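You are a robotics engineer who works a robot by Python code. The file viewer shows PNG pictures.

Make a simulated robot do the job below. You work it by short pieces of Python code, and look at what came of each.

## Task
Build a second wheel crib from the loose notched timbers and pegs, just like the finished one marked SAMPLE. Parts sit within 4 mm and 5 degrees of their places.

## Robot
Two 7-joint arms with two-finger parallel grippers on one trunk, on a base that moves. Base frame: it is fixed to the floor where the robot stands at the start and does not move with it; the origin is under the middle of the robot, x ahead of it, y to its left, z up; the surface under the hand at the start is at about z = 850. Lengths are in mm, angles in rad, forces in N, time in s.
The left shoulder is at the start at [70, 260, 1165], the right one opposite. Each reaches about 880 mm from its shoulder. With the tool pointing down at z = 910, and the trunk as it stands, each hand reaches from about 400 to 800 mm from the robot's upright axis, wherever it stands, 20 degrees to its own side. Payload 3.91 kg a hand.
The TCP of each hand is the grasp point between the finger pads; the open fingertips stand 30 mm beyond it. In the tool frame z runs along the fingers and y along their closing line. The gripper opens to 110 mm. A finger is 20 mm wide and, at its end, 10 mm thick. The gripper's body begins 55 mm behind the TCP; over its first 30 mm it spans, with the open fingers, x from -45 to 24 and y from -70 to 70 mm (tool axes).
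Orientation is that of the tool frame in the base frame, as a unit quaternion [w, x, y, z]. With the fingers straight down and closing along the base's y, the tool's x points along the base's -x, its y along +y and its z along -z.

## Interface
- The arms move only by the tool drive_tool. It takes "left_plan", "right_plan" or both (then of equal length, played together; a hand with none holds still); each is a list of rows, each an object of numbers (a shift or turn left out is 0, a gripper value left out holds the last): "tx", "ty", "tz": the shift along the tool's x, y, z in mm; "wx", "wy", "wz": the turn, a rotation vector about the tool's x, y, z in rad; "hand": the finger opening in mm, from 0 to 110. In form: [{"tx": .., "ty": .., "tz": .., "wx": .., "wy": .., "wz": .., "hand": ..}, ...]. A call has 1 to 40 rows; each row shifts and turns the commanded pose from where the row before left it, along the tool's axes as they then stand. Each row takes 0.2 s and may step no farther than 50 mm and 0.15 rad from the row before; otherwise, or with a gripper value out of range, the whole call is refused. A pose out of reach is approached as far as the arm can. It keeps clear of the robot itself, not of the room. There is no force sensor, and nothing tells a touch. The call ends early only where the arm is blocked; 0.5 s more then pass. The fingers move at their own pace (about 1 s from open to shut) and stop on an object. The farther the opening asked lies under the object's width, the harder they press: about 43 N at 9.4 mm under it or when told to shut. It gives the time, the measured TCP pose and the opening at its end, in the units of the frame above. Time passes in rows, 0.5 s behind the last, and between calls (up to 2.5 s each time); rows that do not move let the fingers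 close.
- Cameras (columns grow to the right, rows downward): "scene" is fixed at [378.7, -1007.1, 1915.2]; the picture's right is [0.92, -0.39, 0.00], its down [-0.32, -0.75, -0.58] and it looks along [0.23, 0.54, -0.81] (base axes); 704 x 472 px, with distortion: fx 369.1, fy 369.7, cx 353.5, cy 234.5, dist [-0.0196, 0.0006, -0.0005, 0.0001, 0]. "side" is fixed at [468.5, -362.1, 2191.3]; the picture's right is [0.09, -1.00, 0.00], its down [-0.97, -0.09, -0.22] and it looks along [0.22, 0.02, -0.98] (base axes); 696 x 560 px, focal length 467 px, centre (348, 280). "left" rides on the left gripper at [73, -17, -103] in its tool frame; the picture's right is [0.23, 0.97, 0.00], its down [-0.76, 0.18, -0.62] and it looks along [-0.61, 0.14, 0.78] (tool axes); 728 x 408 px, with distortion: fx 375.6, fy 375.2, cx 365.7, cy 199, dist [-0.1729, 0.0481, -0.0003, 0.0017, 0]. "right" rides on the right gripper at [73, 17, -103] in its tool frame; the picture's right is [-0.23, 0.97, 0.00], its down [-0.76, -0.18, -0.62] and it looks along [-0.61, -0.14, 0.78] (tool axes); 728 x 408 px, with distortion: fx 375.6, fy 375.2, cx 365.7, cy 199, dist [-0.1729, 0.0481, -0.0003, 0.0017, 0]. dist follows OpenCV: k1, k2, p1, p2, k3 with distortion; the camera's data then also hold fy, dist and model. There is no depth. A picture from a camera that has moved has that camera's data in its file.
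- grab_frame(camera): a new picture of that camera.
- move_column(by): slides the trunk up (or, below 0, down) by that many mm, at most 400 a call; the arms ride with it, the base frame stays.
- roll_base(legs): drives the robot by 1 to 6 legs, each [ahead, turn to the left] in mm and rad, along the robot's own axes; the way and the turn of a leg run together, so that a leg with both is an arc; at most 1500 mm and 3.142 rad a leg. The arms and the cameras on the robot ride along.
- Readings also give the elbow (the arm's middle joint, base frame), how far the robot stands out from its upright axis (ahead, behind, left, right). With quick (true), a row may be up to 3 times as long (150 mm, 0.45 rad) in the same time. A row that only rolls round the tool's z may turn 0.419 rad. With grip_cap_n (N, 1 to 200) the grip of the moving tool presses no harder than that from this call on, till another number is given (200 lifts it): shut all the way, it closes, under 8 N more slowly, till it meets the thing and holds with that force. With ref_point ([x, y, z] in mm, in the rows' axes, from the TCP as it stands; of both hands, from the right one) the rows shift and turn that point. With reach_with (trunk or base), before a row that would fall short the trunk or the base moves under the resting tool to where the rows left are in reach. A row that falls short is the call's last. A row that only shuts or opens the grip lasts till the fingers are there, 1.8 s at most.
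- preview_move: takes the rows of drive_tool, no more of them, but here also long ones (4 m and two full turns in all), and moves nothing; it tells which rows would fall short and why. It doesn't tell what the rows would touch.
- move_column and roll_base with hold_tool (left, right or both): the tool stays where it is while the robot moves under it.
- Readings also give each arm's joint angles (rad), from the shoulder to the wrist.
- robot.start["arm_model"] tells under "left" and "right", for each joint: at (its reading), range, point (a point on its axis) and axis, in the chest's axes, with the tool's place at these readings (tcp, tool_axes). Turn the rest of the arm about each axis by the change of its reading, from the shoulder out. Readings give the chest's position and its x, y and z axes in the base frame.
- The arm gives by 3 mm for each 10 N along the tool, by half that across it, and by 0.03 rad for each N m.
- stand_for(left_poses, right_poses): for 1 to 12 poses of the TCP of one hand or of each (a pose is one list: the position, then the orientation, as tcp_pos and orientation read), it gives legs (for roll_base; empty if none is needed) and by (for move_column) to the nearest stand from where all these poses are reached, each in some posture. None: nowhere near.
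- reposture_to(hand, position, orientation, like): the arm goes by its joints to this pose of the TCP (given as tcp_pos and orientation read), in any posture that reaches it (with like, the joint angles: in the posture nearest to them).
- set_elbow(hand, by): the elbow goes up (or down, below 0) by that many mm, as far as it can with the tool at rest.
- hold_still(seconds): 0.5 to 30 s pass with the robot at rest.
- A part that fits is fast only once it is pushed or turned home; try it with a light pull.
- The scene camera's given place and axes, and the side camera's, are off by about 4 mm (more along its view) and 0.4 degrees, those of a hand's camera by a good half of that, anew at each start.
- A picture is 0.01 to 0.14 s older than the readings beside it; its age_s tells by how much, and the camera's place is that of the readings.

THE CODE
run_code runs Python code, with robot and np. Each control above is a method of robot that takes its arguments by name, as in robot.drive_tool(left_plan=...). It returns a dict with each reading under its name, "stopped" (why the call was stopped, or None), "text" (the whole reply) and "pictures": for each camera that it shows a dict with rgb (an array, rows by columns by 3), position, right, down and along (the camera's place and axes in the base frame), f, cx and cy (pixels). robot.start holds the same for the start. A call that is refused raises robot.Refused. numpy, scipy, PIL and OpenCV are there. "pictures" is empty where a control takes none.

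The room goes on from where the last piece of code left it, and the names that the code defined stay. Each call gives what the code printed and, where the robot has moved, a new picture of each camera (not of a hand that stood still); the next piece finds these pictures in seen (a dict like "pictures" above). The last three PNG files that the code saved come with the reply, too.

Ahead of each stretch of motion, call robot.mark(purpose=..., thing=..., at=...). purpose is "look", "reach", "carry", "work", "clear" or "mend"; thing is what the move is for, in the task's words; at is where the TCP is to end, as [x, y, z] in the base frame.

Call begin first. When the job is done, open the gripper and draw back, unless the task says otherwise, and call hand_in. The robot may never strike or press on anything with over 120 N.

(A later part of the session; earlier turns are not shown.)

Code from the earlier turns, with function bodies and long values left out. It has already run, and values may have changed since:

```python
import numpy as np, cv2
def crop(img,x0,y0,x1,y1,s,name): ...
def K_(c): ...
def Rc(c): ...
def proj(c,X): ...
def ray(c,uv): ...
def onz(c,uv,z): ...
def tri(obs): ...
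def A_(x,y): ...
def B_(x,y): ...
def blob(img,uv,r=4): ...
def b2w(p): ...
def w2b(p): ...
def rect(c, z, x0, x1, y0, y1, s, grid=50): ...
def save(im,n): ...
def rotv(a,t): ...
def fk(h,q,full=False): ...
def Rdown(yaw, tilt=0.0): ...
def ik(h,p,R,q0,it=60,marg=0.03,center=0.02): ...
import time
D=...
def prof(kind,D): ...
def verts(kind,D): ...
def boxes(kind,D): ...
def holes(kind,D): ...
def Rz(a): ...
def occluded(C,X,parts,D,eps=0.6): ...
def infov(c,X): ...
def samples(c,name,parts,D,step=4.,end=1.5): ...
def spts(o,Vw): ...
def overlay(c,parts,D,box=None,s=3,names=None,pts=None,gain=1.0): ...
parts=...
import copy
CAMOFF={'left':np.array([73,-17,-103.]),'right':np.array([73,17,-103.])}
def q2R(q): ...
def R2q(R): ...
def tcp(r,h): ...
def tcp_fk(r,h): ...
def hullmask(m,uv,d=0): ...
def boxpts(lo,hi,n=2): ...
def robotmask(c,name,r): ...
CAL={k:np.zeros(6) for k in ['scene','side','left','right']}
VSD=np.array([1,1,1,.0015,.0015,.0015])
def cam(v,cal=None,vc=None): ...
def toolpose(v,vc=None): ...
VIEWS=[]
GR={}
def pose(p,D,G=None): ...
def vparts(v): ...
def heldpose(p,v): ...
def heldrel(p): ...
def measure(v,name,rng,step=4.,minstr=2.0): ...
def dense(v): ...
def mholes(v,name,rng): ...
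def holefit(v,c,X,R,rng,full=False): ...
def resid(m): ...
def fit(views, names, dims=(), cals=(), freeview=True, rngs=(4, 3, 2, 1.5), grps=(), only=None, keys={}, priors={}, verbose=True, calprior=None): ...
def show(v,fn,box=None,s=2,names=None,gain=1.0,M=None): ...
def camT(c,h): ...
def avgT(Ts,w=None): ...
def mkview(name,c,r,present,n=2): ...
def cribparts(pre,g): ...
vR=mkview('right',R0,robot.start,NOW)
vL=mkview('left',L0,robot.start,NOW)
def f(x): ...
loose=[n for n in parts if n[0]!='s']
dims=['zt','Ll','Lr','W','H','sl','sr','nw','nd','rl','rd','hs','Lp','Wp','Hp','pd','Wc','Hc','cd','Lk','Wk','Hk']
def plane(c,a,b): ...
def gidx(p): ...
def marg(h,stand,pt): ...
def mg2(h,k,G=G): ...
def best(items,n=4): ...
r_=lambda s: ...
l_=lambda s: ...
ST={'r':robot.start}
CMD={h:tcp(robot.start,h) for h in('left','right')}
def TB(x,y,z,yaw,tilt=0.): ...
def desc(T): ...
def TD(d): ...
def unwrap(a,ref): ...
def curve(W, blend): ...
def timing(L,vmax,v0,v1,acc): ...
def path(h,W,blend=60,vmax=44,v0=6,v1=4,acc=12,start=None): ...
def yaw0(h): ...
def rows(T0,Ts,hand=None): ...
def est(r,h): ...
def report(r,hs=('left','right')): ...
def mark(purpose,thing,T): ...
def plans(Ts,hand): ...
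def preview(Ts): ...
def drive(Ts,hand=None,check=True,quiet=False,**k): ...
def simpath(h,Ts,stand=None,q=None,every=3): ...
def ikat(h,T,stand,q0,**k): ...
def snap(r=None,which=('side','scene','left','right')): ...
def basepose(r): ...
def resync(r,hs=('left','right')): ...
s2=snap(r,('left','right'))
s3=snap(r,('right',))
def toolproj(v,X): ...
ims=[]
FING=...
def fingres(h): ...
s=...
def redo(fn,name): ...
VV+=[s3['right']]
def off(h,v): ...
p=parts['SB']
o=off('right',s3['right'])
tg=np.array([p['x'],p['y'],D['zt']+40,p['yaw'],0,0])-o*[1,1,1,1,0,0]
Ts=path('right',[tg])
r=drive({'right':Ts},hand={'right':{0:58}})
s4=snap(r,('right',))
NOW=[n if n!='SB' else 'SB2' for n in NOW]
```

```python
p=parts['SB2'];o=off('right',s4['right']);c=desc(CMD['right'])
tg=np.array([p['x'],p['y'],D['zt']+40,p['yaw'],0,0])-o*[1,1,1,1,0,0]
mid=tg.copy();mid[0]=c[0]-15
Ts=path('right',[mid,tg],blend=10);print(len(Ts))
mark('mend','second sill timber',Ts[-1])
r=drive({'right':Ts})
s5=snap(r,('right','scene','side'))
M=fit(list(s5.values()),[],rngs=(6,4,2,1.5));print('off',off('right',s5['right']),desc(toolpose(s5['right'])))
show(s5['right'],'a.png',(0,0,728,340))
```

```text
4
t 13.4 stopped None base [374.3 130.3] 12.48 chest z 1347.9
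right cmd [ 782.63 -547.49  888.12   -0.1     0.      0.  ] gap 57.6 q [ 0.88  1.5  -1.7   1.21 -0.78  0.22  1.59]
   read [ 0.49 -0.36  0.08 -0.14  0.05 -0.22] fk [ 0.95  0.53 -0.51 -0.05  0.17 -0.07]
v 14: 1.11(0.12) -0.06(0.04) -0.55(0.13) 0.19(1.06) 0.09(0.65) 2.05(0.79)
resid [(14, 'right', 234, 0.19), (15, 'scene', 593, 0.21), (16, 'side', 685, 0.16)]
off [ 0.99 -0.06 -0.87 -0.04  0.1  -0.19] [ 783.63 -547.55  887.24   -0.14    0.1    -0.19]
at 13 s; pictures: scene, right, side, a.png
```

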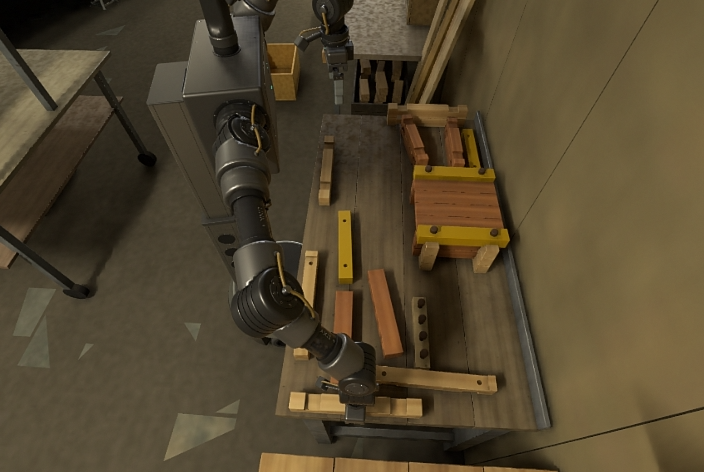

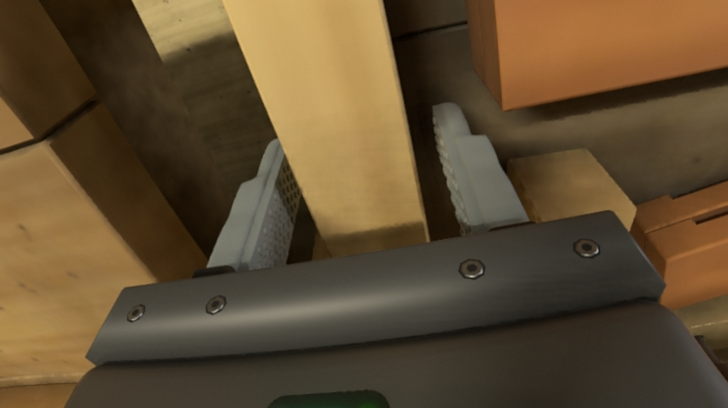

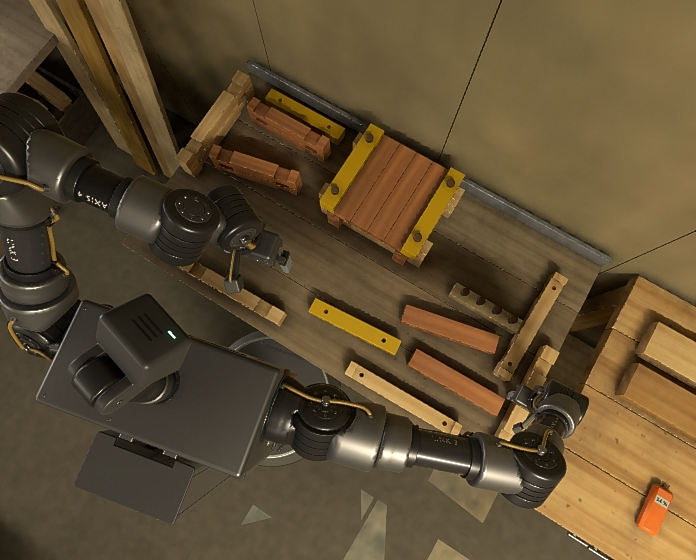

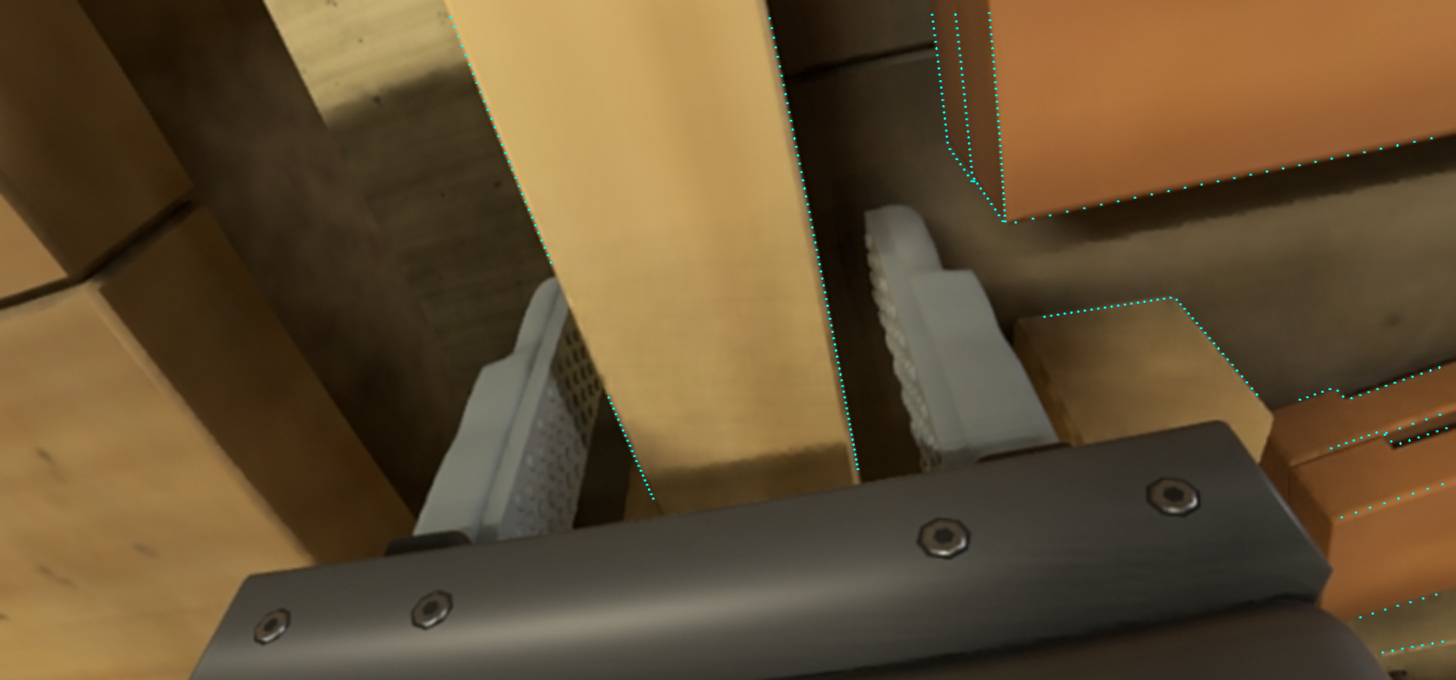

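```python
def grip(h,w,n=1,**k):
    r=robot.drive_tool(**{h+'_plan':[{'hand':float(w)}]+[{}]*(n-1)},**k);report(r,[h]);return r
def hold(name,new,h,T):
    R,t=pose(parts[name],D);tt,Rt=T;Rr=np.diag([-1,1,-1.])
    x=Rr.T@(Rt.T@(t-tt));Rp=Rr.T@Rt.T@R;yaw=np.degrees(np.arctan2(Rp[1,0],Rp[0,0]));flip=abs(yaw)>90
    pit=np.degrees(-np.arcsin(Rp[2,0]))*(-1 if flip else 1)
    parts[new]=dict(kind=parts[name]['kind'],hand=h,x=float(x[0]),y=0.,z=float(x[2]),yaw=0.,pitch=float(pit),roll=0.)
    NOW[NOW.index(name)]=new;print('held',parts[new],'was y',round(x[1],2),'yaw',round((yaw+90)%180-90,2))
mark('reach','second sill timber',CMD['right'])
r=grip('right',0)
hold('SB2','SBh','right',toolpose(s5['right']))
s6=snap(r,('right',))
M=fit([s6['right']],['SBh'],keys={'SBh':['y','yaw','z']},priors={('SBh','z'):(parts['SBh']['z'],.3)},rngs=(4,2,1.5));print('off',off('right',s6['right']))
show(s6['right'],'a.png',(0,0,728,340))
a=parts['SA'];ya=np.radians(a['yaw']-90);GR['N']=dict(x=a['x']+90*np.cos(ya),y=a['y']+90*np.sin(ya),yaw=a['yaw']-90);print(GR['N'])
def crib(x,y):
    g=GR['N'];a=np.radians(g['yaw']);return np.array([g['x']+x*np.cos(a)-y*np.sin(a),g['y']+x*np.sin(a)+y*np.cos(a)])
tx,ty=crib(90,0);yw=90+GR['N']['yaw']
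TsR=path('right',[[786,-547,985,0],[825,-300,990,55],[825,0,985,yw],[tx,ty,975,yw],[tx,ty,897,yw]],blend=[(45,70),150,150,(70,50)],vmax=46)
TsL=path('left',[[700,600,1150,270,-15]],vmax=46)
print(len(TsR),len(TsL))
simpath('right',TsR);simpath('left',TsL)
preview({'right':TsR,'left':TsL})
```

```text
t 14.5 stopped None base [374.3 130.3] 12.48 chest z 1348.0
right cmd [ 782.63 -547.49  888.12   -0.1     0.      0.  ] gap 40.0 q [ 0.88  1.5  -1.7   1.21 -0.78  0.22  1.59]
   read [ 0.8  -0.09 -0.32 -0.03  0.14 -0.09] fk [ 1.87  0.82 -0.63 -0.04  0.11 -0.07]
held {'kind': 'sill', 'hand': 'right', 'x': -0.005331882008078677, 'y': 0.0, 'z': -39.22060804579373, 'yaw': 0.0, 'pitch': -0.10395385208346562, 'roll': 0.0} was y -1.08 yaw 0.25
p SBh: y=0.09(0.09) yaw=-0.04(0.12) z=-38.92(0.19)
v 17: 0.47(0.18) -0.15(0.05) 0.48(0.27) 0.20(1.11) 1.62(0.95) 2.24(0.78)
resid [(17, 'right', 234, 0.24)]
off [ 0.76 -0.11 -0.24  0.06  0.23 -0.06]
{'x': np.float64(719.7333305112372), 'y': np.float64(309.1720363729414), 'yaw': np.float64(1.8368747383629227)}
Traceback (most recent call last):
  File "code24", line 20, in <module>
    TsR=path('right',[[786,-547,985,0],[825,-300,990,55],[825,0,985,yw],[tx,ty,975,yw],[tx,ty,897,yw]],blend=[(45,70),150,150,(70,50)],vmax=46)
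ValueError: setting an array element with a sequence. The requested array has an inhomogeneous shape after 1 dimensions. The detected shape was (4,) + inhomogeneous part.
at 15 s; pictures: scene, right, side, a.png
```

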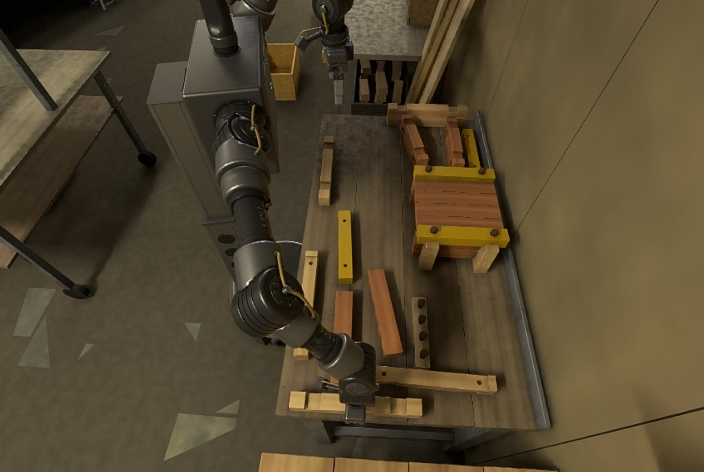

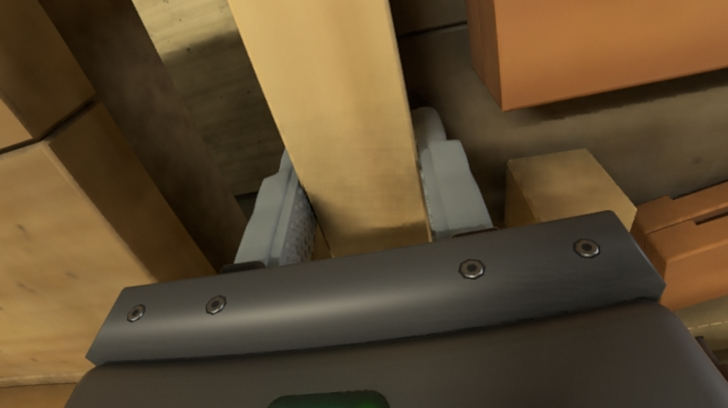

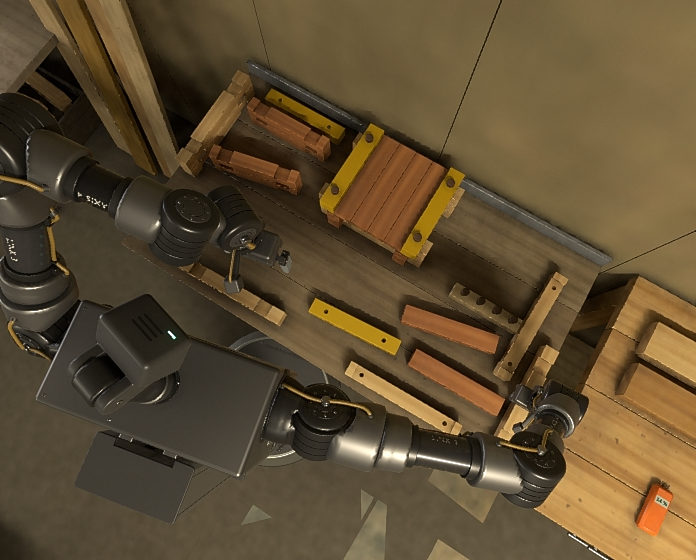

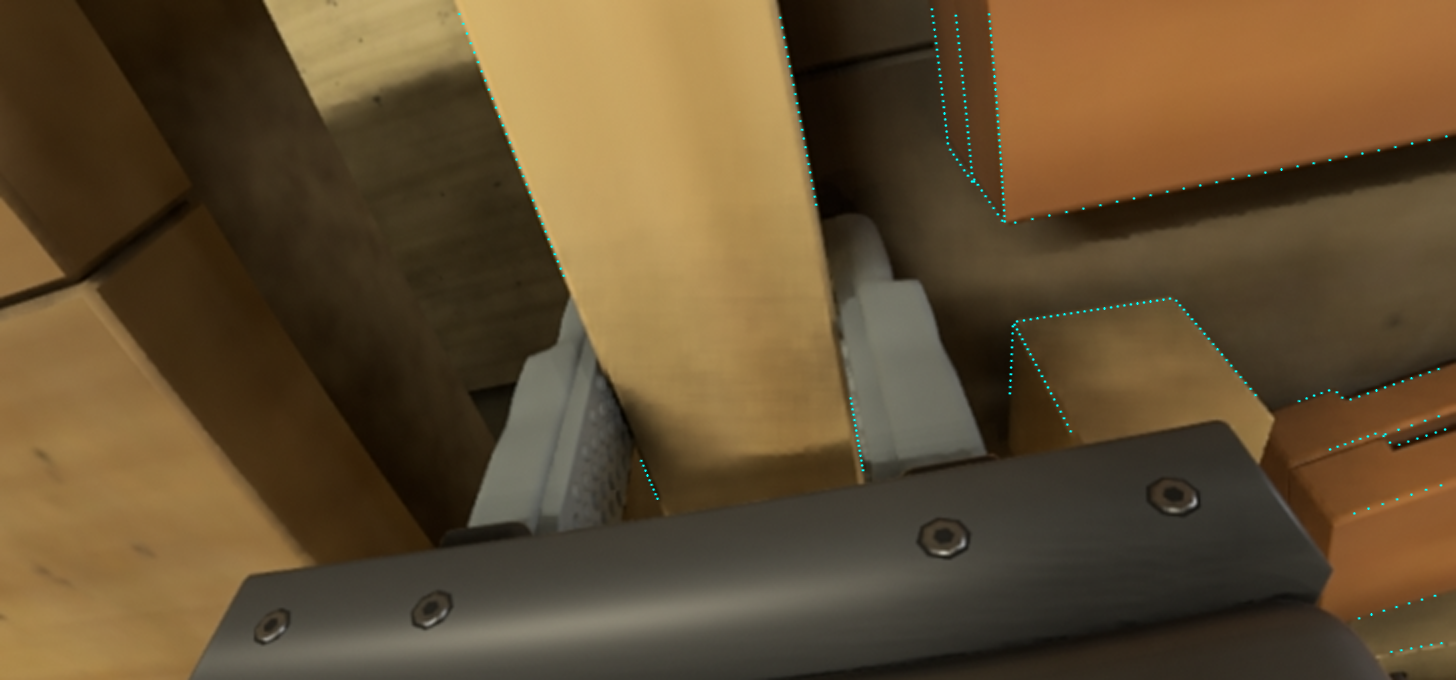

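```python
s=open('lib3.py').read().replace("bl=blend[i-1] if np.ndim(blend) else blend","bl=blend[i-1] if isinstance(blend,list) else blend");open('lib3.py','w').write(s);redo('lib3.py','curve')
TsR=path('right',[[786,-547,985,0],[825,-300,990,55],[825,0,985,yw],[tx,ty,975,yw],[tx,ty,897,yw]],blend=[(45,70),150,150,(70,50)],vmax=46)
TsL=path('left',[[700,600,1150,270,-15]],vmax=46)
print(len(TsR),len(TsL))
simpath('right',TsR);simpath('left',TsL)
preview({'right':TsR,'left':TsL})
```

```text
26 34
0 [ 0.84  1.53 -1.61  1.23 -0.82  0.2   1.58] 0.0 [ 783.04 -547.43  899.72   -0.08]
3 [ 0.84  1.66 -1.34  1.48 -1.09  0.1   1.51] 0.0 [ 791.05 -514.4   982.91    7.26]
6 [ 0.79  1.59 -1.17  1.81 -1.2  -0.07  1.43] 0.0 [ 808.44 -403.99  987.86   31.75]
9 [ 1.03  1.37 -1.29  2.06 -1.39 -0.21  1.46] 0.0 [ 821.29 -275.69  988.73   55.64]
12 [ 1.47  1.02 -1.83  2.19 -1.32 -0.24  1.64] 0.0 [ 824.99 -141.05  987.35   74.48]
15 [ 1.58  0.58 -1.99  2.15 -1.21 -0.22  1.79] 0.0 [823.31  -6.37 984.58  86.82]
18 [ 1.59  0.2  -1.99  1.92 -1.17 -0.12  1.87] 0.0 [818.67 128.21 980.88  91.74]
21 [ 1.55 -0.14 -1.96  1.51 -1.19  0.    1.84] 0.0 [812.11 262.6  975.26  91.84]
24 [ 1.35 -0.29 -1.94  1.13 -1.21 -0.07  1.62] 0.0 [809.69 312.06 906.66  91.84]
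25 [ 1.31 -0.29 -1.92  1.09 -1.22 -0.1   1.58] 0.0 [809.69 312.06 897.    91.84]
0 [ 2.54 -0.03 -1.66  1.94 -0.99  0.83 -2.49] 0.0 [ 692.8   156.19 1352.56   14.39]
3 [ 2.48  0.04 -1.64  2.04 -1.05  0.76 -2.16] 0.0 [ 693.34  189.25 1337.47   33.43]
6 [ 2.44  0.12 -1.66  2.15 -1.09  0.7  -1.75] 0.0 [ 694.04  232.64 1317.67   58.42]
9 [ 2.41  0.19 -1.71  2.23 -1.12  0.67 -1.36] 0.0 [ 694.75  276.03 1297.86   83.41]
12 [ 2.38  0.27 -1.79  2.28 -1.13  0.64 -1.  ] 0.0 [ 695.45  319.42 1278.06  108.4 ]
15 [ 2.34  0.37 -1.87  2.31 -1.16  0.62 -0.68] 0.0 [ 696.15  362.82 1258.25  133.39]
18 [ 2.3   0.48 -1.95  2.3  -1.19  0.6  -0.39] 0.0 [ 696.86  406.21 1238.45  158.39]
21 [ 2.25  0.62 -2.01  2.28 -1.23  0.57 -0.13] 0.0 [ 697.56  449.6  1218.64 -176.62]
24 [ 2.21  0.77 -2.05  2.23 -1.27  0.54  0.12] 0.0 [ 698.26  492.99 1198.84 -151.63]
27 [ 2.16  0.93 -2.06  2.16 -1.3   0.49  0.35] 0.0 [ 698.97  536.38 1179.04 -126.64]
30 [ 2.1   1.09 -2.03  2.1  -1.32  0.42  0.59] 0.0 [ 699.66  579.28 1159.46 -101.93]
33 [ 2.05  1.16 -1.99  2.07 -1.33  0.38  0.7 ] 0.0 [ 700.  600. 1150.  -90.]
every row is in reach
at 15 s; pictures: scene, side
```

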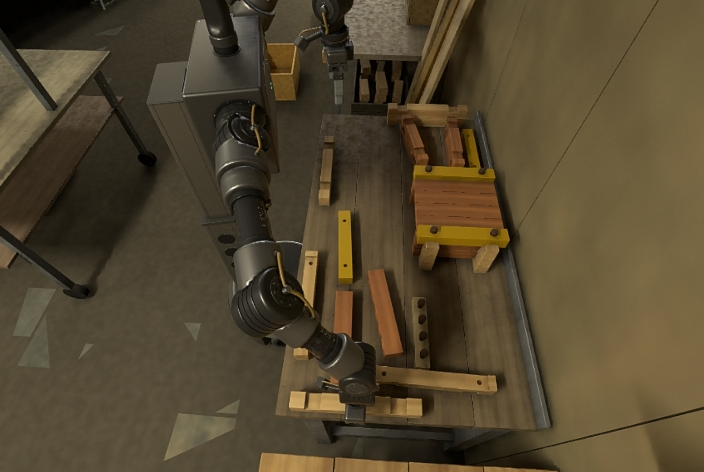

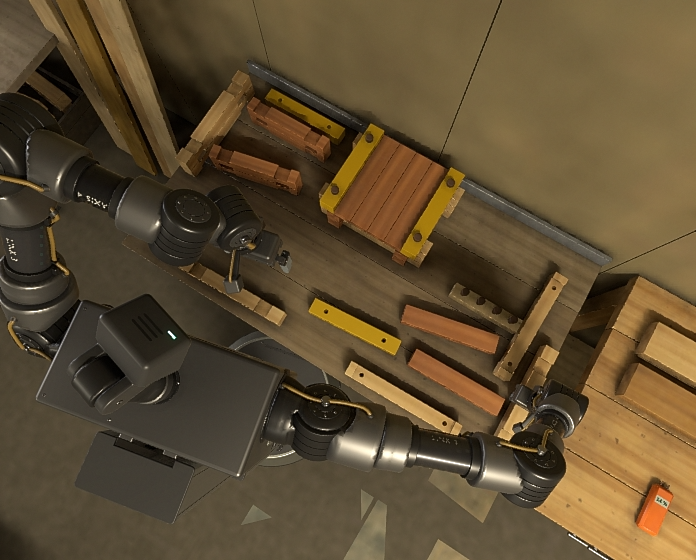

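```python
TsR=path('right',[[786,-547,990,0],[825,-300,990,55],[825,0,985,yw],[tx,ty,975,yw],[tx,ty,897,yw]],blend=[(45,70),150,150,(70,50)],vmax=36,acc=9)
TsL=path('left',[[700,560,1240,150,-8],[700,600,1150,270,-15]],blend=250,vmax=46)
print(len(TsR),len(TsL))
mark('carry','second sill timber',TsR[-1])
r=drive({'right':TsR,'left':TsL})
s7=snap(r)
M=fit([s7['left'],s7['right']],[],only=[n for n in NOW if n!='SBh'],rngs=(6,4,2,1.5));print('off',off('right',s7['right']),off('left',s7['left']))
show(s7['right'],'a.png',(0,0,728,340));show(s7['left'],'b.png',(0,0,728,340));show(s7['side'],'c.png',(140,140,380,350),5)
```

```text
32 34
t 22.4 stopped None base [374.3 130.3] 12.48 chest z 1350.9
right cmd [809.69 312.06 897.    91.84   0.     0.  ] gap 40.0 q [ 1.35 -0.3  -2.    1.11 -1.15 -0.04  1.63]
   read [-0.01  0.63 -0.8  -0.08 -0.1   0.06] fk [ 0.24  0.59  0.11 -0.15 -0.02  0.09]
left cmd [ 700.  600. 1150.  -90.  -15.   -0.] gap 110.0 q [ 2.21  1.13 -2.22  2.08 -1.22  0.4   0.72]
   read [-1.99  0.01  0.   -0.03 -0.14 -0.16] fk [-2.57  0.19  1.68  0.06 -0.22  0.04]
v 20: 1.25(0.19) 0.24(0.12) -0.32(0.15) -1.16(0.43) 1.03(0.41) 1.08(0.30)
v 21: 0.21(0.13) -2.16(0.11) -0.73(0.07) -0.53(0.74) 0.58(0.68) -1.55(0.63)
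resid [(20, 'left', 564, 0.37), (21, 'right', 195, 0.4)]
off [ 0.71 -0.14 -1.56 -0.2   0.02  0.06] [-1.14  0.05 -0.52  0.11 -0.22 -0.08]
at 22 s; pictures: scene, right, left, side, a.png, b.png, c.png
```

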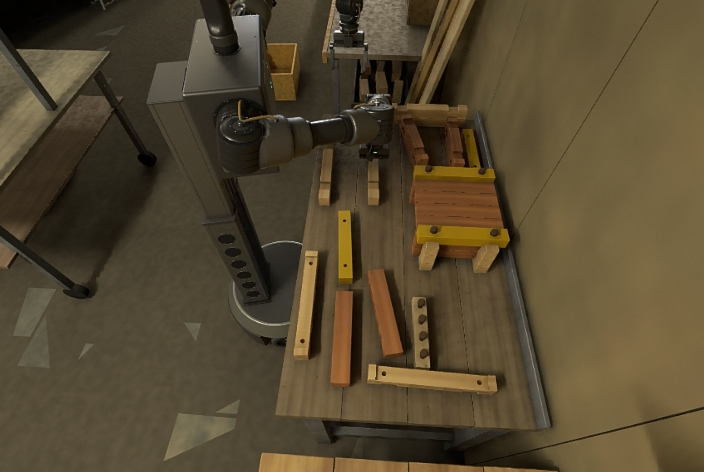

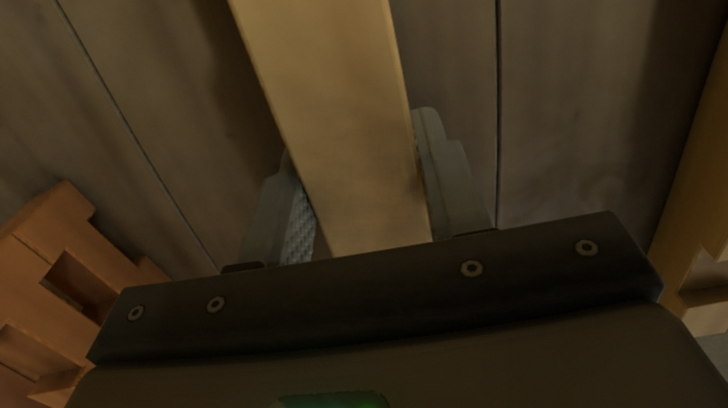

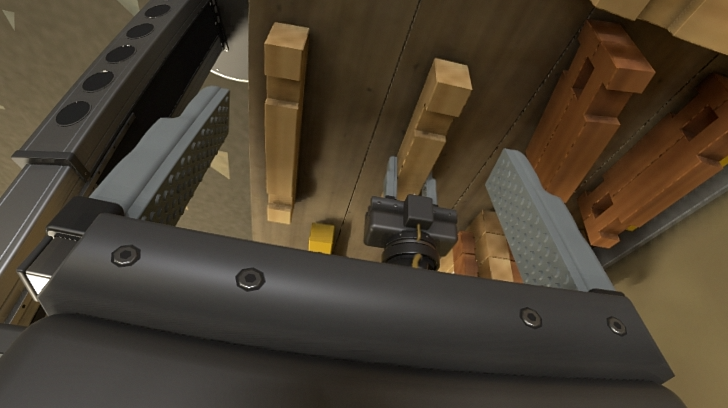

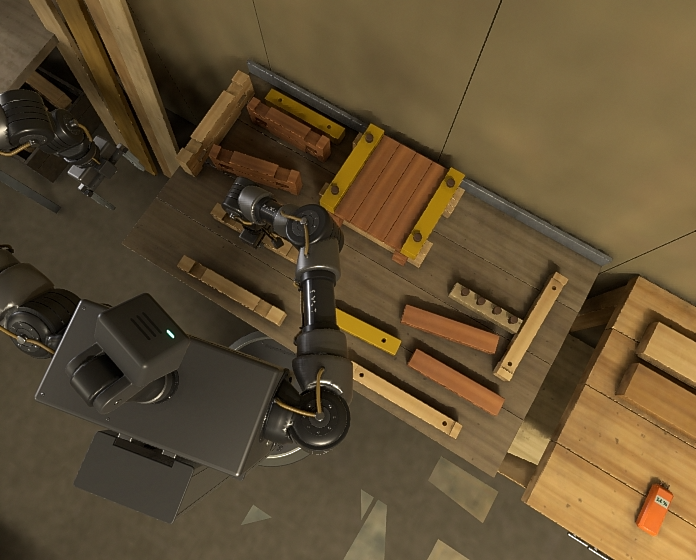

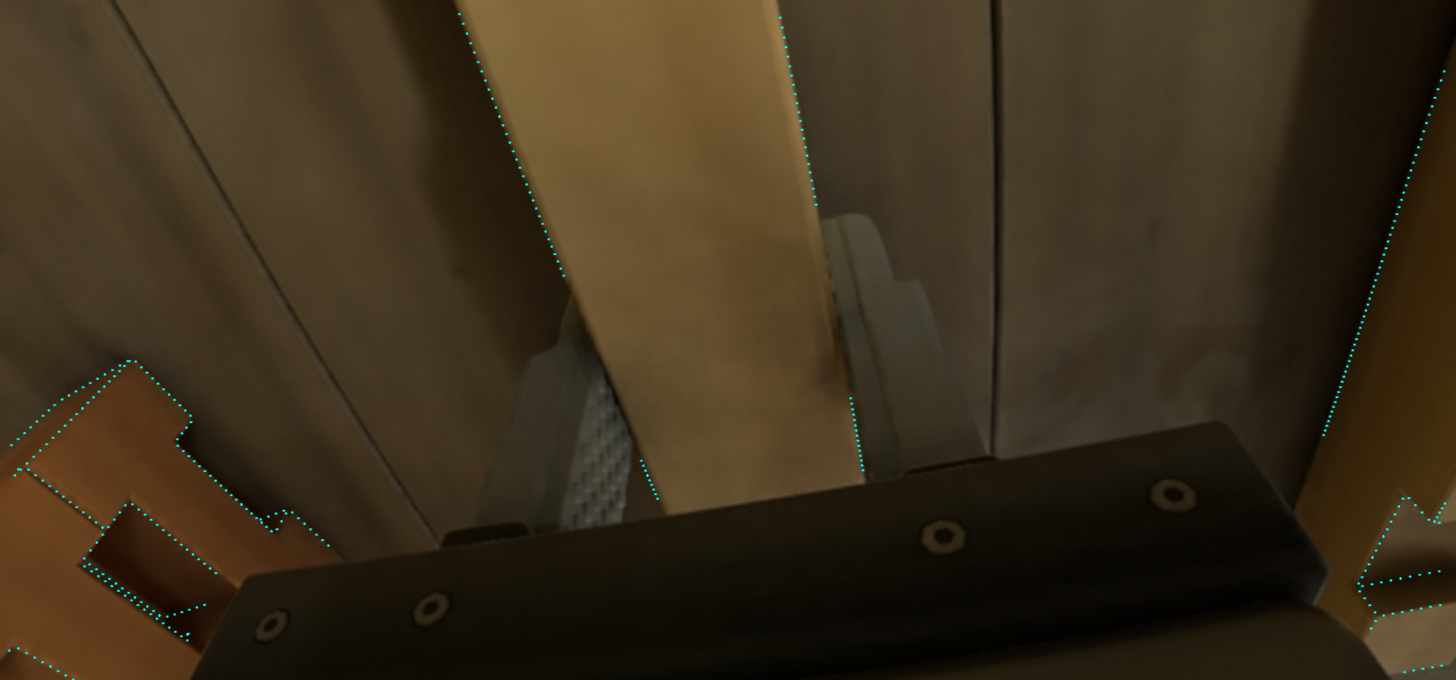

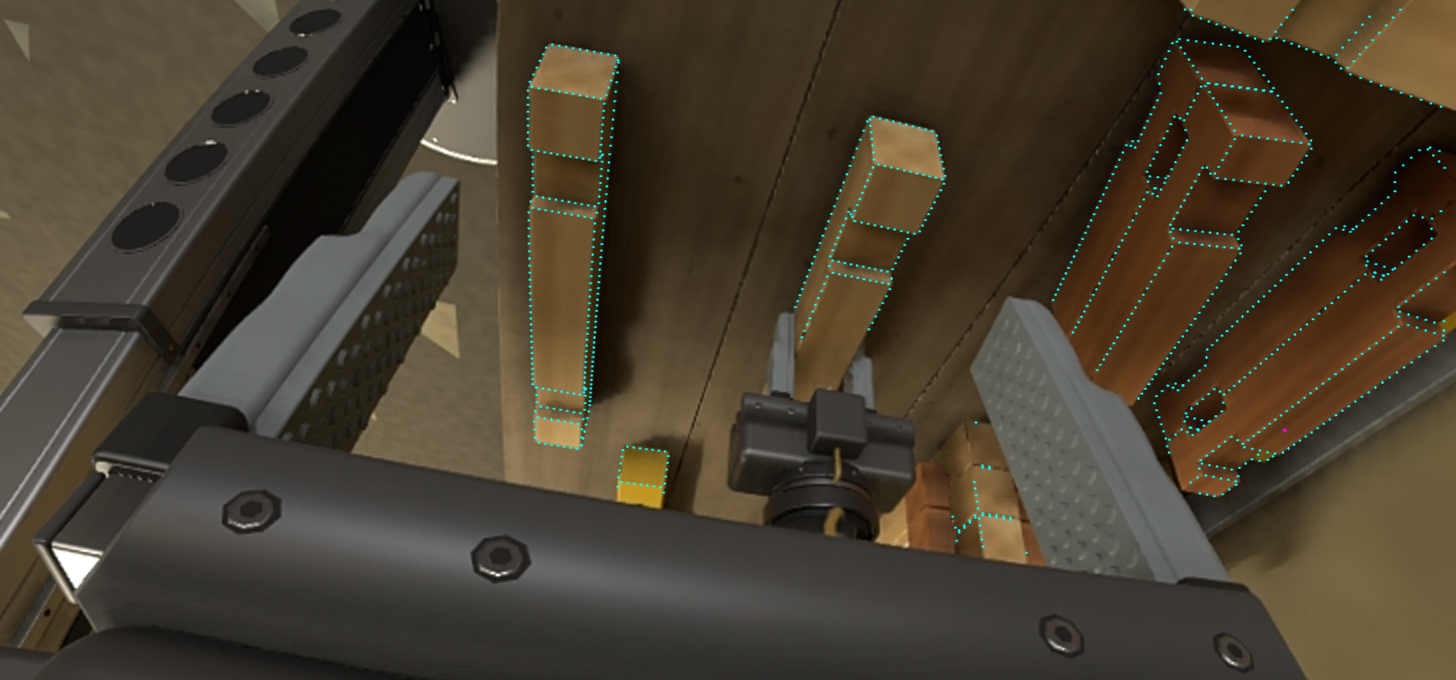

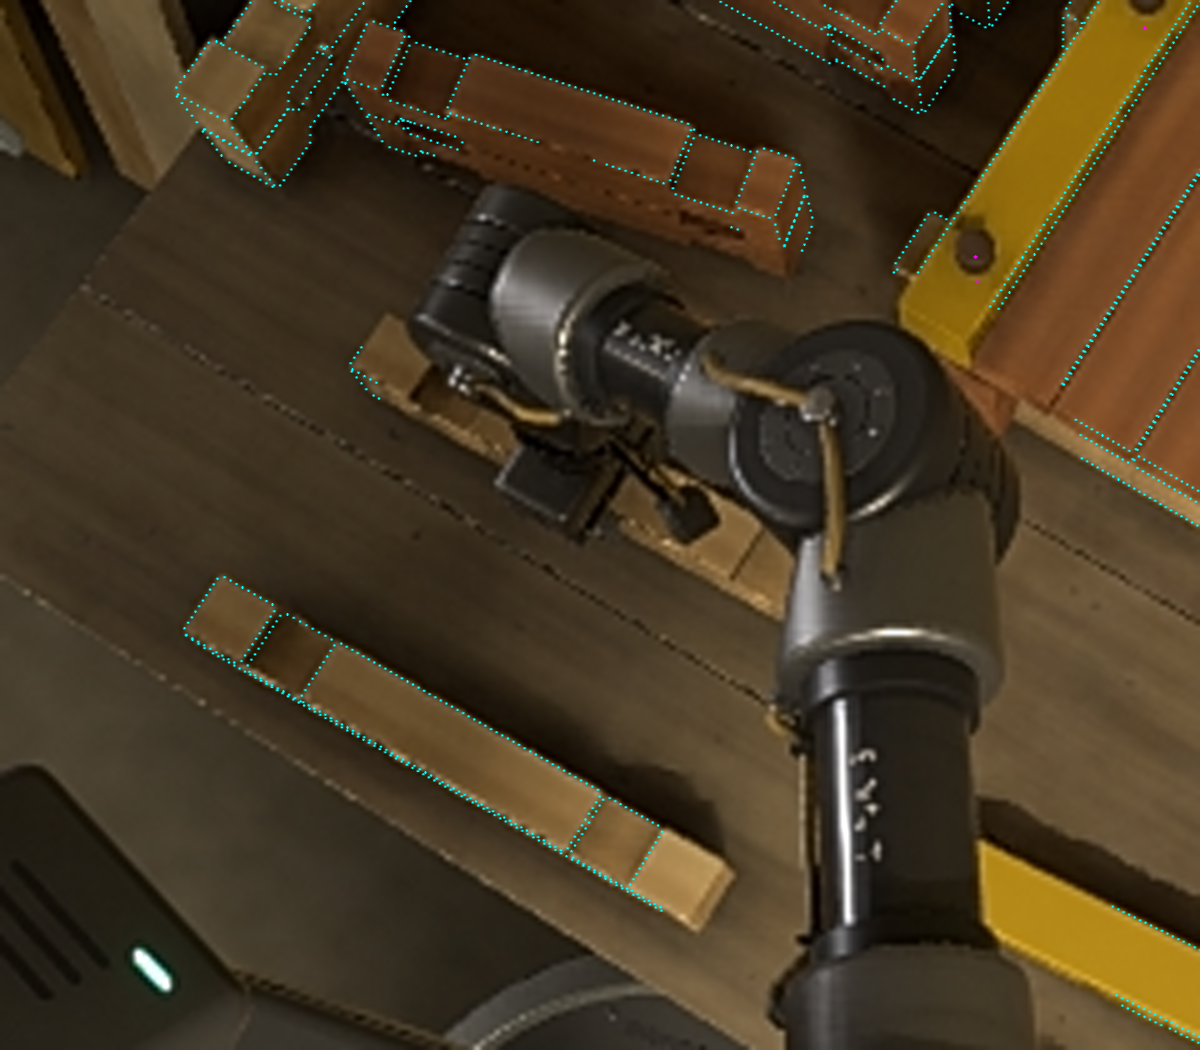

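```python
src=r'''
_EN={}
def enorm(kind):
    if kind not in _EN:
        v,W,_=prof(kind,D);n=len(v);d=np.roll(v,-1,0)-v;d/=np.linalg.norm(d,axis=1,keepdims=True);N=np.c_[d[:,1],np.zeros(n),-d[:,0]]
        A=np.zeros((2*n,2*n,2,3))
        for i in range(n):
            A[i,(i+1)%n]=[N[i],[0,-1,0]];A[n+i,n+(i+1)%n]=[N[i],[0,1,0]]
            if d[i-1,0]*d[i,1]-d[i-1,1]*d[i,0]>0: A[i,n+i]=[N[i-1],N[i]]
        _EN[kind]=A
    return _EN[kind]
def bevel(o,X,kind,R,C):
    N=enorm(kind)[o[:,0].astype(int),o[:,1].astype(int)]@R.T;n1,n2=N[:,0],N[:,1];d=C-X
    a=(d*n1).sum(1);b=(d*n2).sum(1);h=np.hypot(a,b)+1e-9
    w1=np.where(a*b<0,np.abs(b)/h,.7071);w2=np.where(a*b<0,np.abs(a)/h,.7071)
    return X+D['bv']*((w1-1)[:,None]*n1+(w2-1)[:,None]*n2)
def heldpose(p,v):
    tv=v.get('tv',{}).get(p['hand'],v if v['name']==p['hand'] else None)
    t,R=toolpose(tv) if tv is not None else tcp(v['r'],p['hand'])
    Rr,tr=heldrel(p);return R@Rr,t+R@tr
def resid(m):
    v=m['v'];p=parts[m['name']];R,t=heldpose(p,v) if 'hand' in p else pose(p,D);c=cam(v)
    if 'hi' in m: X=holes(p['kind'],D)[m['hi']]@R.T+t
    else: X=bevel(m['o'],spts(m['o'],verts(p['kind'],D)[0]@R.T+t),p['kind'],R,c['position'])
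    return ((proj(c,X)-m['uv'])*m['nr']).sum(1)
def link(s):
    for v in s.values(): v['tv']={h:s[h] for h in s if h in CAMOFF}
    return s
def snap(r=None,which=('side','scene','left','right')):
    r=r or ST['r'];out={}
    for n in which:
        c=r.get('pictures',{}).get(n) or robot.grab_frame(camera=n)['pictures'][n]
        out[n]=mkview(n,c,r,NOW)
    return link(out)
def world(name,v):
    R,t=vparts(v)[name]['Rt'] if 'hand' in parts[name] else pose(parts[name],D)
    x=w2b(R[:,0]);return np.r_[w2b(t)-[0,0,D['zt']],np.degrees(np.arctan2(x[1],x[0])),np.degrees(-np.arcsin(R[2,0])),np.degrees(np.arcsin(R[2,1]))]
def incrib(w):
    g=GR['N'];a=np.radians(g['yaw']);d=w[:2]-[g['x'],g['y']]
    return np.r_[d[0]*np.cos(a)+d[1]*np.sin(a),-d[0]*np.sin(a)+d[1]*np.cos(a),w[2],(w[3]-g['yaw']+45)%90-45,w[4:]]
'''
open('lib4.py','w').write(src);exec(src)
s=open('lib2.py').read()
s=s.replace("or (ty=='v' and n==v['id']):","or (ty=='v' and (n==v['id'] or n==v.get('tv',{}).get(p.get('hand'),{}).get('id'))):")
s=s.replace("(ps[1],ps[3],75),(ps[3],ps[4],62),(ps[4],ps[5],65),(ps[5],p-R[:,2]*100,60),(p+R@[-10,55,-70],p+R@[-10,-55,-70],40),(p+R@[0,0,-130],p+R@(CAMOFF[hd]+[10,0,-5]),28)","(ps[1],ps[3],62),(ps[3],ps[4],50),(ps[4],ps[5],55),(ps[5],p-R[:,2]*110,45),(p+R@[-5,42,-80],p+R@[-5,-42,-80],36),(p+R@[0,0,-130],p+R@(CAMOFF[hd]+[10,0,-5]),20)")
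open('lib2.py','w').write(s);redo('lib2.py','fit');redo('lib2.py','robotmask')
for v in VIEWS: v['c']['mask']=robotmask(v['c'],v['name'],v['r'])
link(s7);link(s5);link(s4);D['bv']=1.0;D['W']=40.
VV+=[s4['right'],s5['right'],s4['scene'],s6['right']]+list(s7.values())
t0=time.time()
dm=[d for d in dims if d!='W']+['pp','bv']
M=fit(VV,loose+['SB2','SBh'],dims=dm,grps=['S'],cals=['scene','side','left','right'],rngs=(2.5,1.5,1.5),keys={'SBh':['x','y','z','yaw','pitch']},priors={'zt':(850,4),('SBh','x'):(0,.5),('SBh','z'):(-39.2,.4),('SBh','pitch'):(-.1,.15)})
print(time.time()-t0)
a=parts['SA'];ya=np.radians(a['yaw']-90);GR['N']=dict(x=a['x']+90*np.cos(ya),y=a['y']+90*np.sin(ya),yaw=a['yaw']-90)
print('held in crib',incrib(world('SBh',s7['right'])),'off',off('right',s7['right']))
crop(s7['right']['c']['rgb'],0,160,180,400,5,'a.png');crop(s7['left']['c']['rgb'],250,10,490,170,6,'b.png')
```

```text
p SA: x=629.07(0.32) y=306.53(0.30) yaw=91.79(0.05)
p SB: x=832.68(0.38) y=-540.97(0.34) yaw=-0.39(0.04)
p B1: x=621.67(0.27) y=-263.32(0.26) yaw=91.41(0.04)
p B2: x=983.74(0.37) y=-473.92(0.35) yaw=-2.31(0.04)
p P1b: x=737.80(0.33) y=-364.23(0.29) yaw=91.27(0.10)
p P1t: x=736.47(0.31) y=-364.53(0.28) yaw=91.52(0.07)
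p P2b: x=857.10(0.32) y=-281.37(0.29) yaw=102.30(0.08)
p P2t: x=855.29(0.30) y=-281.73(0.28) yaw=102.01(0.06)
p Y1: x=723.63(0.27) y=-49.79(0.25) yaw=94.71(0.06)
p Y2: x=1208.53(0.51) y=427.01(0.51) yaw=90.13(0.13)
p R1b: x=971.60(0.41) y=444.37(0.39) yaw=102.16(0.06)
p R1t: x=970.93(0.40) y=443.98(0.39) yaw=101.96(0.06)
p R2b: x=1134.70(0.48) y=432.37(0.46) yaw=90.08(0.09)
p R2t: x=1133.91(0.46) y=432.32(0.45) yaw=89.95(0.08)
p Lb: x=1034.36(0.77) y=635.14(0.53) yaw=0.76(0.12)
p Lt: x=1035.53(0.51) y=635.26(0.49) yaw=0.91(0.07)
p K: x=963.15(0.34) y=-340.48(0.32) yaw=89.84(0.08)
p SB2: x=783.34(0.51) y=-548.85(0.33) yaw=0.11(0.07)
p SBh: x=-0.34(0.32) y=0.10(0.23) z=-39.34(0.30) yaw=0.29(0.07) pitch=-0.27(0.11)
g S: x=1084.30(0.33) y=49.65(0.33) yaw=-0.13(0.04)
d zt: zt=848.15(0.35) Ll=340.35(0.18) Lr=270.19(0.18) H=44.82(0.06) sl=109.96(0.08) sr=90.12(0.06) nw=40.88(0.08) nd=10.87(0.03) rl=299.54(0.22) rd=8.11(0.10) hs=127.65(0.09) Lp=270.76(0.16) Wp=52.39(0.10) Hp=19.96(0.05) pd=4.98(0.09) Wc=43.93(0.13) Hc=39.54(0.15) cd=5.23(0.18) Lk=210.89(0.21) Wk=40.94(0.15) Hk=34.52(0.14) pp=53.15(0.10) bv=0.85(0.07)
c scene: 1.82(0.88) 1.15(0.57) 3.19(0.64) -7.96(0.40) 6.09(0.69) -0.76(0.57)
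c side: 2.97(0.94) 0.77(1.12) 1.43(0.65) -0.69(0.81) -3.93(0.68) 1.71(0.56)
c left: -0.42(0.26) -1.12(0.26) 2.01(0.41) -3.02(0.75) 0.54(0.81) -4.11(0.76)
c right: 0.69(0.24) -0.30(0.23) -4.37(0.31) -1.18(0.66) -1.64(0.66) 0.49(0.66)
v 2: -0.58(0.28) 0.52(0.28) 0.58(0.26) 1.46(0.64) 0.32(0.72) -0.68(0.58)
v 3: -0.05(0.43) 0.19(0.41) 0.10(0.45) -0.78(0.86) 0.53(0.94) 0.22(0.79)
v 6: 0.03(0.33) 0.35(0.34) -0.25(0.32) -0.29(0.78) -0.13(0.84) -0.71(0.70)
v 7: 0.23(0.26) -0.28(0.28) 0.17(0.25) 0.66(0.74) -0.12(0.76) 0.57(0.60)
v 8: -0.32(0.36) 0.05(0.39) -0.01(0.34) 1.13(0.79) 0.28(0.82) 0.31(0.70)
v 9: -0.29(0.32) 0.66(0.32) 1.26(0.30) 0.34(0.72) -1.40(0.76) -0.12(0.59)
v 10: 0.00(0.30) -0.29(0.29) -0.72(0.31) -0.64(1.01) -0.65(1.03) -0.18(0.71)
v 11: -0.63(0.28) -0.46(0.25) -0.41(0.25) 0.13(1.04) 0.46(0.86) 0.82(0.84)
v 14: 0.76(0.29) -0.04(0.26) 0.02(0.26) -1.38(1.08) 1.01(0.84) 0.58(0.89)
v 17: 0.59(0.31) -0.08(0.26) 0.20(0.32) -0.61(1.12) 0.49(0.99) 0.80(0.94)
v 20: 0.54(0.45) 0.54(0.43) -0.02(0.34) -0.94(0.83) 0.69(0.77) 0.76(0.74)
v 21: -0.30(0.34) -1.08(0.33) -0.82(0.24) -0.18(0.85) -0.39(0.81) -2.10(0.77)
resid [(0, 'side', 948, 0.15), (1, 'scene', 696, 0.17), (2, 'right', 919, 0.19), (3, 'left', 192, 0.24), (6, 'left', 338, 0.17), (7, 'right', 609, 0.19), (8, 'left', 485, 0.21), (9, 'right', 698, 0.22), (10, 'right', 490, 0.19), (11, 'right', 418, 0.32), (14, 'right', 301, 0.21), (12, 'scene', 596, 0.2), (17, 'right', 229, 0.2), (18, 'side', 858, 0.16), (19, 'scene', 621, 0.19), (20, 'left', 670, 0.3), (21, 'right', 243, 0.3)]
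66.33335900306702
held in crib [90.48  0.36  7.87  0.11 -0.29 -0.1 ] off [-0.22  0.6  -1.65 -0.23 -0.02  0.1 ]
at 22 s; pictures: a.png, b.png
```

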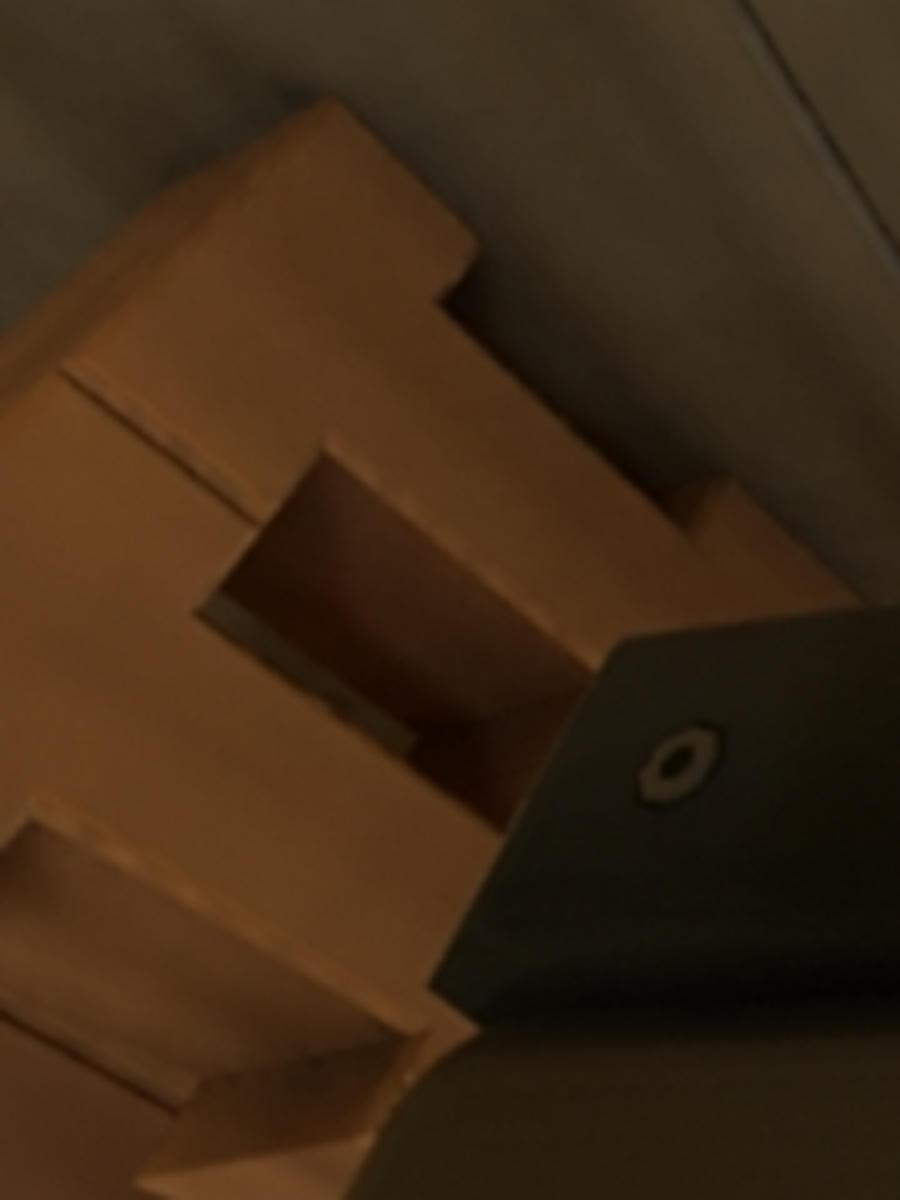

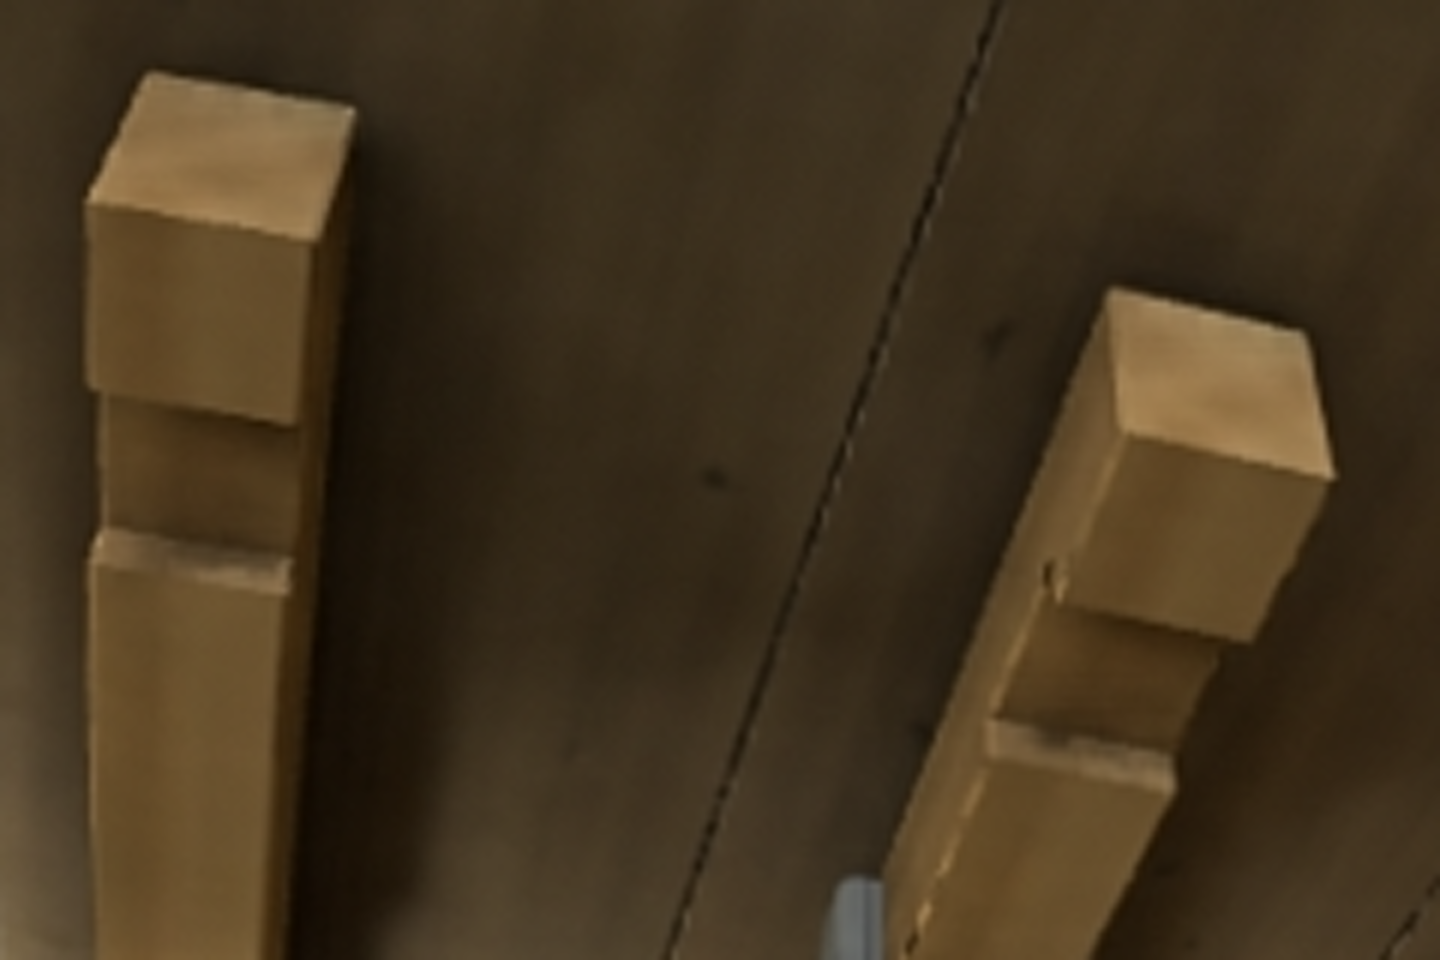

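```python
def bevel(o,X,kind,R,C):
    N0=enorm(kind)[o[:,0].astype(int),o[:,1].astype(int)];N=N0@R.T;n1,n2=N[:,0],N[:,1];d=C-X
    a=(d*n1).sum(1);b=(d*n2).sum(1);h=np.hypot(a,b)+1e-9
    w1=np.where(a*b<0,np.abs(b)/h,.7071);w2=np.where(a*b<0,np.abs(a)/h,.7071)
    r=np.where(np.abs(N0[:,:,0]).sum(1)<.5,D['bv'],D['bx'])
    return X+r[:,None]*((w1-1)[:,None]*n1+(w2-1)[:,None]*n2)
D.update(Ll=340.,Lr=270.,H=45.,sl=110.,sr=90.,nd=11.,rd=8.,Lp=270.,Hp=20.,pd=5.,cd=5.,bx=0.3)
dm=['zt','nw','rl','hs','Wp','Wc','Hc','Lk','Wk','Hk','pp','bv','bx']
M=fit(VV,loose+['SB2','SBh'],dims=dm,grps=['S'],cals=['scene','side','left','right'],rngs=(1.5,1.5),keys={'SBh':['x','y','z','yaw','pitch']},priors={'zt':(850,4),('SBh','x'):(0,.5),('SBh','z'):(-39.2,.4),('SBh','pitch'):(-.1,.15),('SBh','yaw'):(0,.1),('SBh','y'):(0,.15)},verbose=False)
print({k:round(D[k],2) for k in dm},{k:np.round(CAL[k]*[1,1,1,1e3,1e3,1e3],2) for k in CAL},parts['SBh'])
def setN():
    a=parts['SA'];ya=np.radians(a['yaw']-90);GR['N']=dict(x=a['x']+90*np.cos(ya),y=a['y']+90*np.sin(ya),yaw=a['yaw']-90)
setN();print(GR['N'],'held in crib',incrib(world('SBh',s7['right'])),'off',off('right',s7['right']))
# independent check: the sill as a free body, without the right hand's camera
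w=world('SBh',s7['right']);parts['SBw']=dict(kind='sill',x=w[0],y=w[1],z=0.,dz=w[2],yaw=w[3],pitch=w[4])
keep=copy.deepcopy(parts['SA'])
for vs in (['left'],['side','scene'],['left','side','scene']):
    tmp=[dict(s7[k],present=[n if n!='SBh' else 'SBw' for n in NOW]) for k in vs]
    fit(tmp,['SBw','SA'],freeview=False,only=['SBw','SA'],rngs=(2,1.5),keys={'SBw':['x','y','yaw','dz','pitch']},priors={('SBw','dz'):(w[2],.5),('SBw','pitch'):(w[4],.15)},verbose=False)
    setN();print(vs,incrib(world('SBw',None)))
parts['SA']=keep;setN()
```

```text
{'zt': np.float64(848.19), 'nw': np.float64(40.82), 'rl': np.float64(299.28), 'hs': np.float64(127.53), 'Wp': np.float64(52.45), 'Wc': np.float64(44.04), 'Hc': np.float64(39.55), 'Lk': np.float64(210.63), 'Wk': np.float64(40.92), 'Hk': np.float64(34.59), 'pp': np.float64(52.98), 'bv': np.float64(0.86), 'bx': np.float64(0.8)} {'scene': array([ 1.54,  1.57,  4.06, -7.62,  6.29, -0.51]), 'side': array([ 3.5 ,  0.91,  2.17, -0.66, -4.27,  2.05]), 'left': array([-0.49, -1.07,  2.17, -2.85,  0.48, -3.95]), 'right': array([ 0.74, -0.25, -4.4 , -0.81, -1.81,  0.88])} {'kind': 'sill', 'hand': 'right', 'x': np.float64(-0.7073849379490817), 'y': np.float64(0.06645787238115586), 'z': np.float64(-39.40769835094422), 'yaw': np.float64(0.17153027429609458), 'pitch': np.float64(-0.25015654209412436), 'roll': 0.0}
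{'x': np.float64(719.1162812119082), 'y': np.float64(308.94322454457784), 'yaw': np.float64(1.782235589061358)} held in crib [90.39  0.22  7.82  0.02 -0.25 -0.1 ] off [-0.25  0.46 -1.58 -0.21  0.    0.1 ]
['left'] [90.02  0.75  8.09  0.09 -0.28  0.  ]
['side', 'scene'] [90.8   0.78  7.84 -0.11 -0.24  0.  ]
['left', 'side', 'scene'] [90.19  0.73  8.19  0.16 -0.29  0.  ]
at 22 s; pictures: none, as the robot has not moved
```

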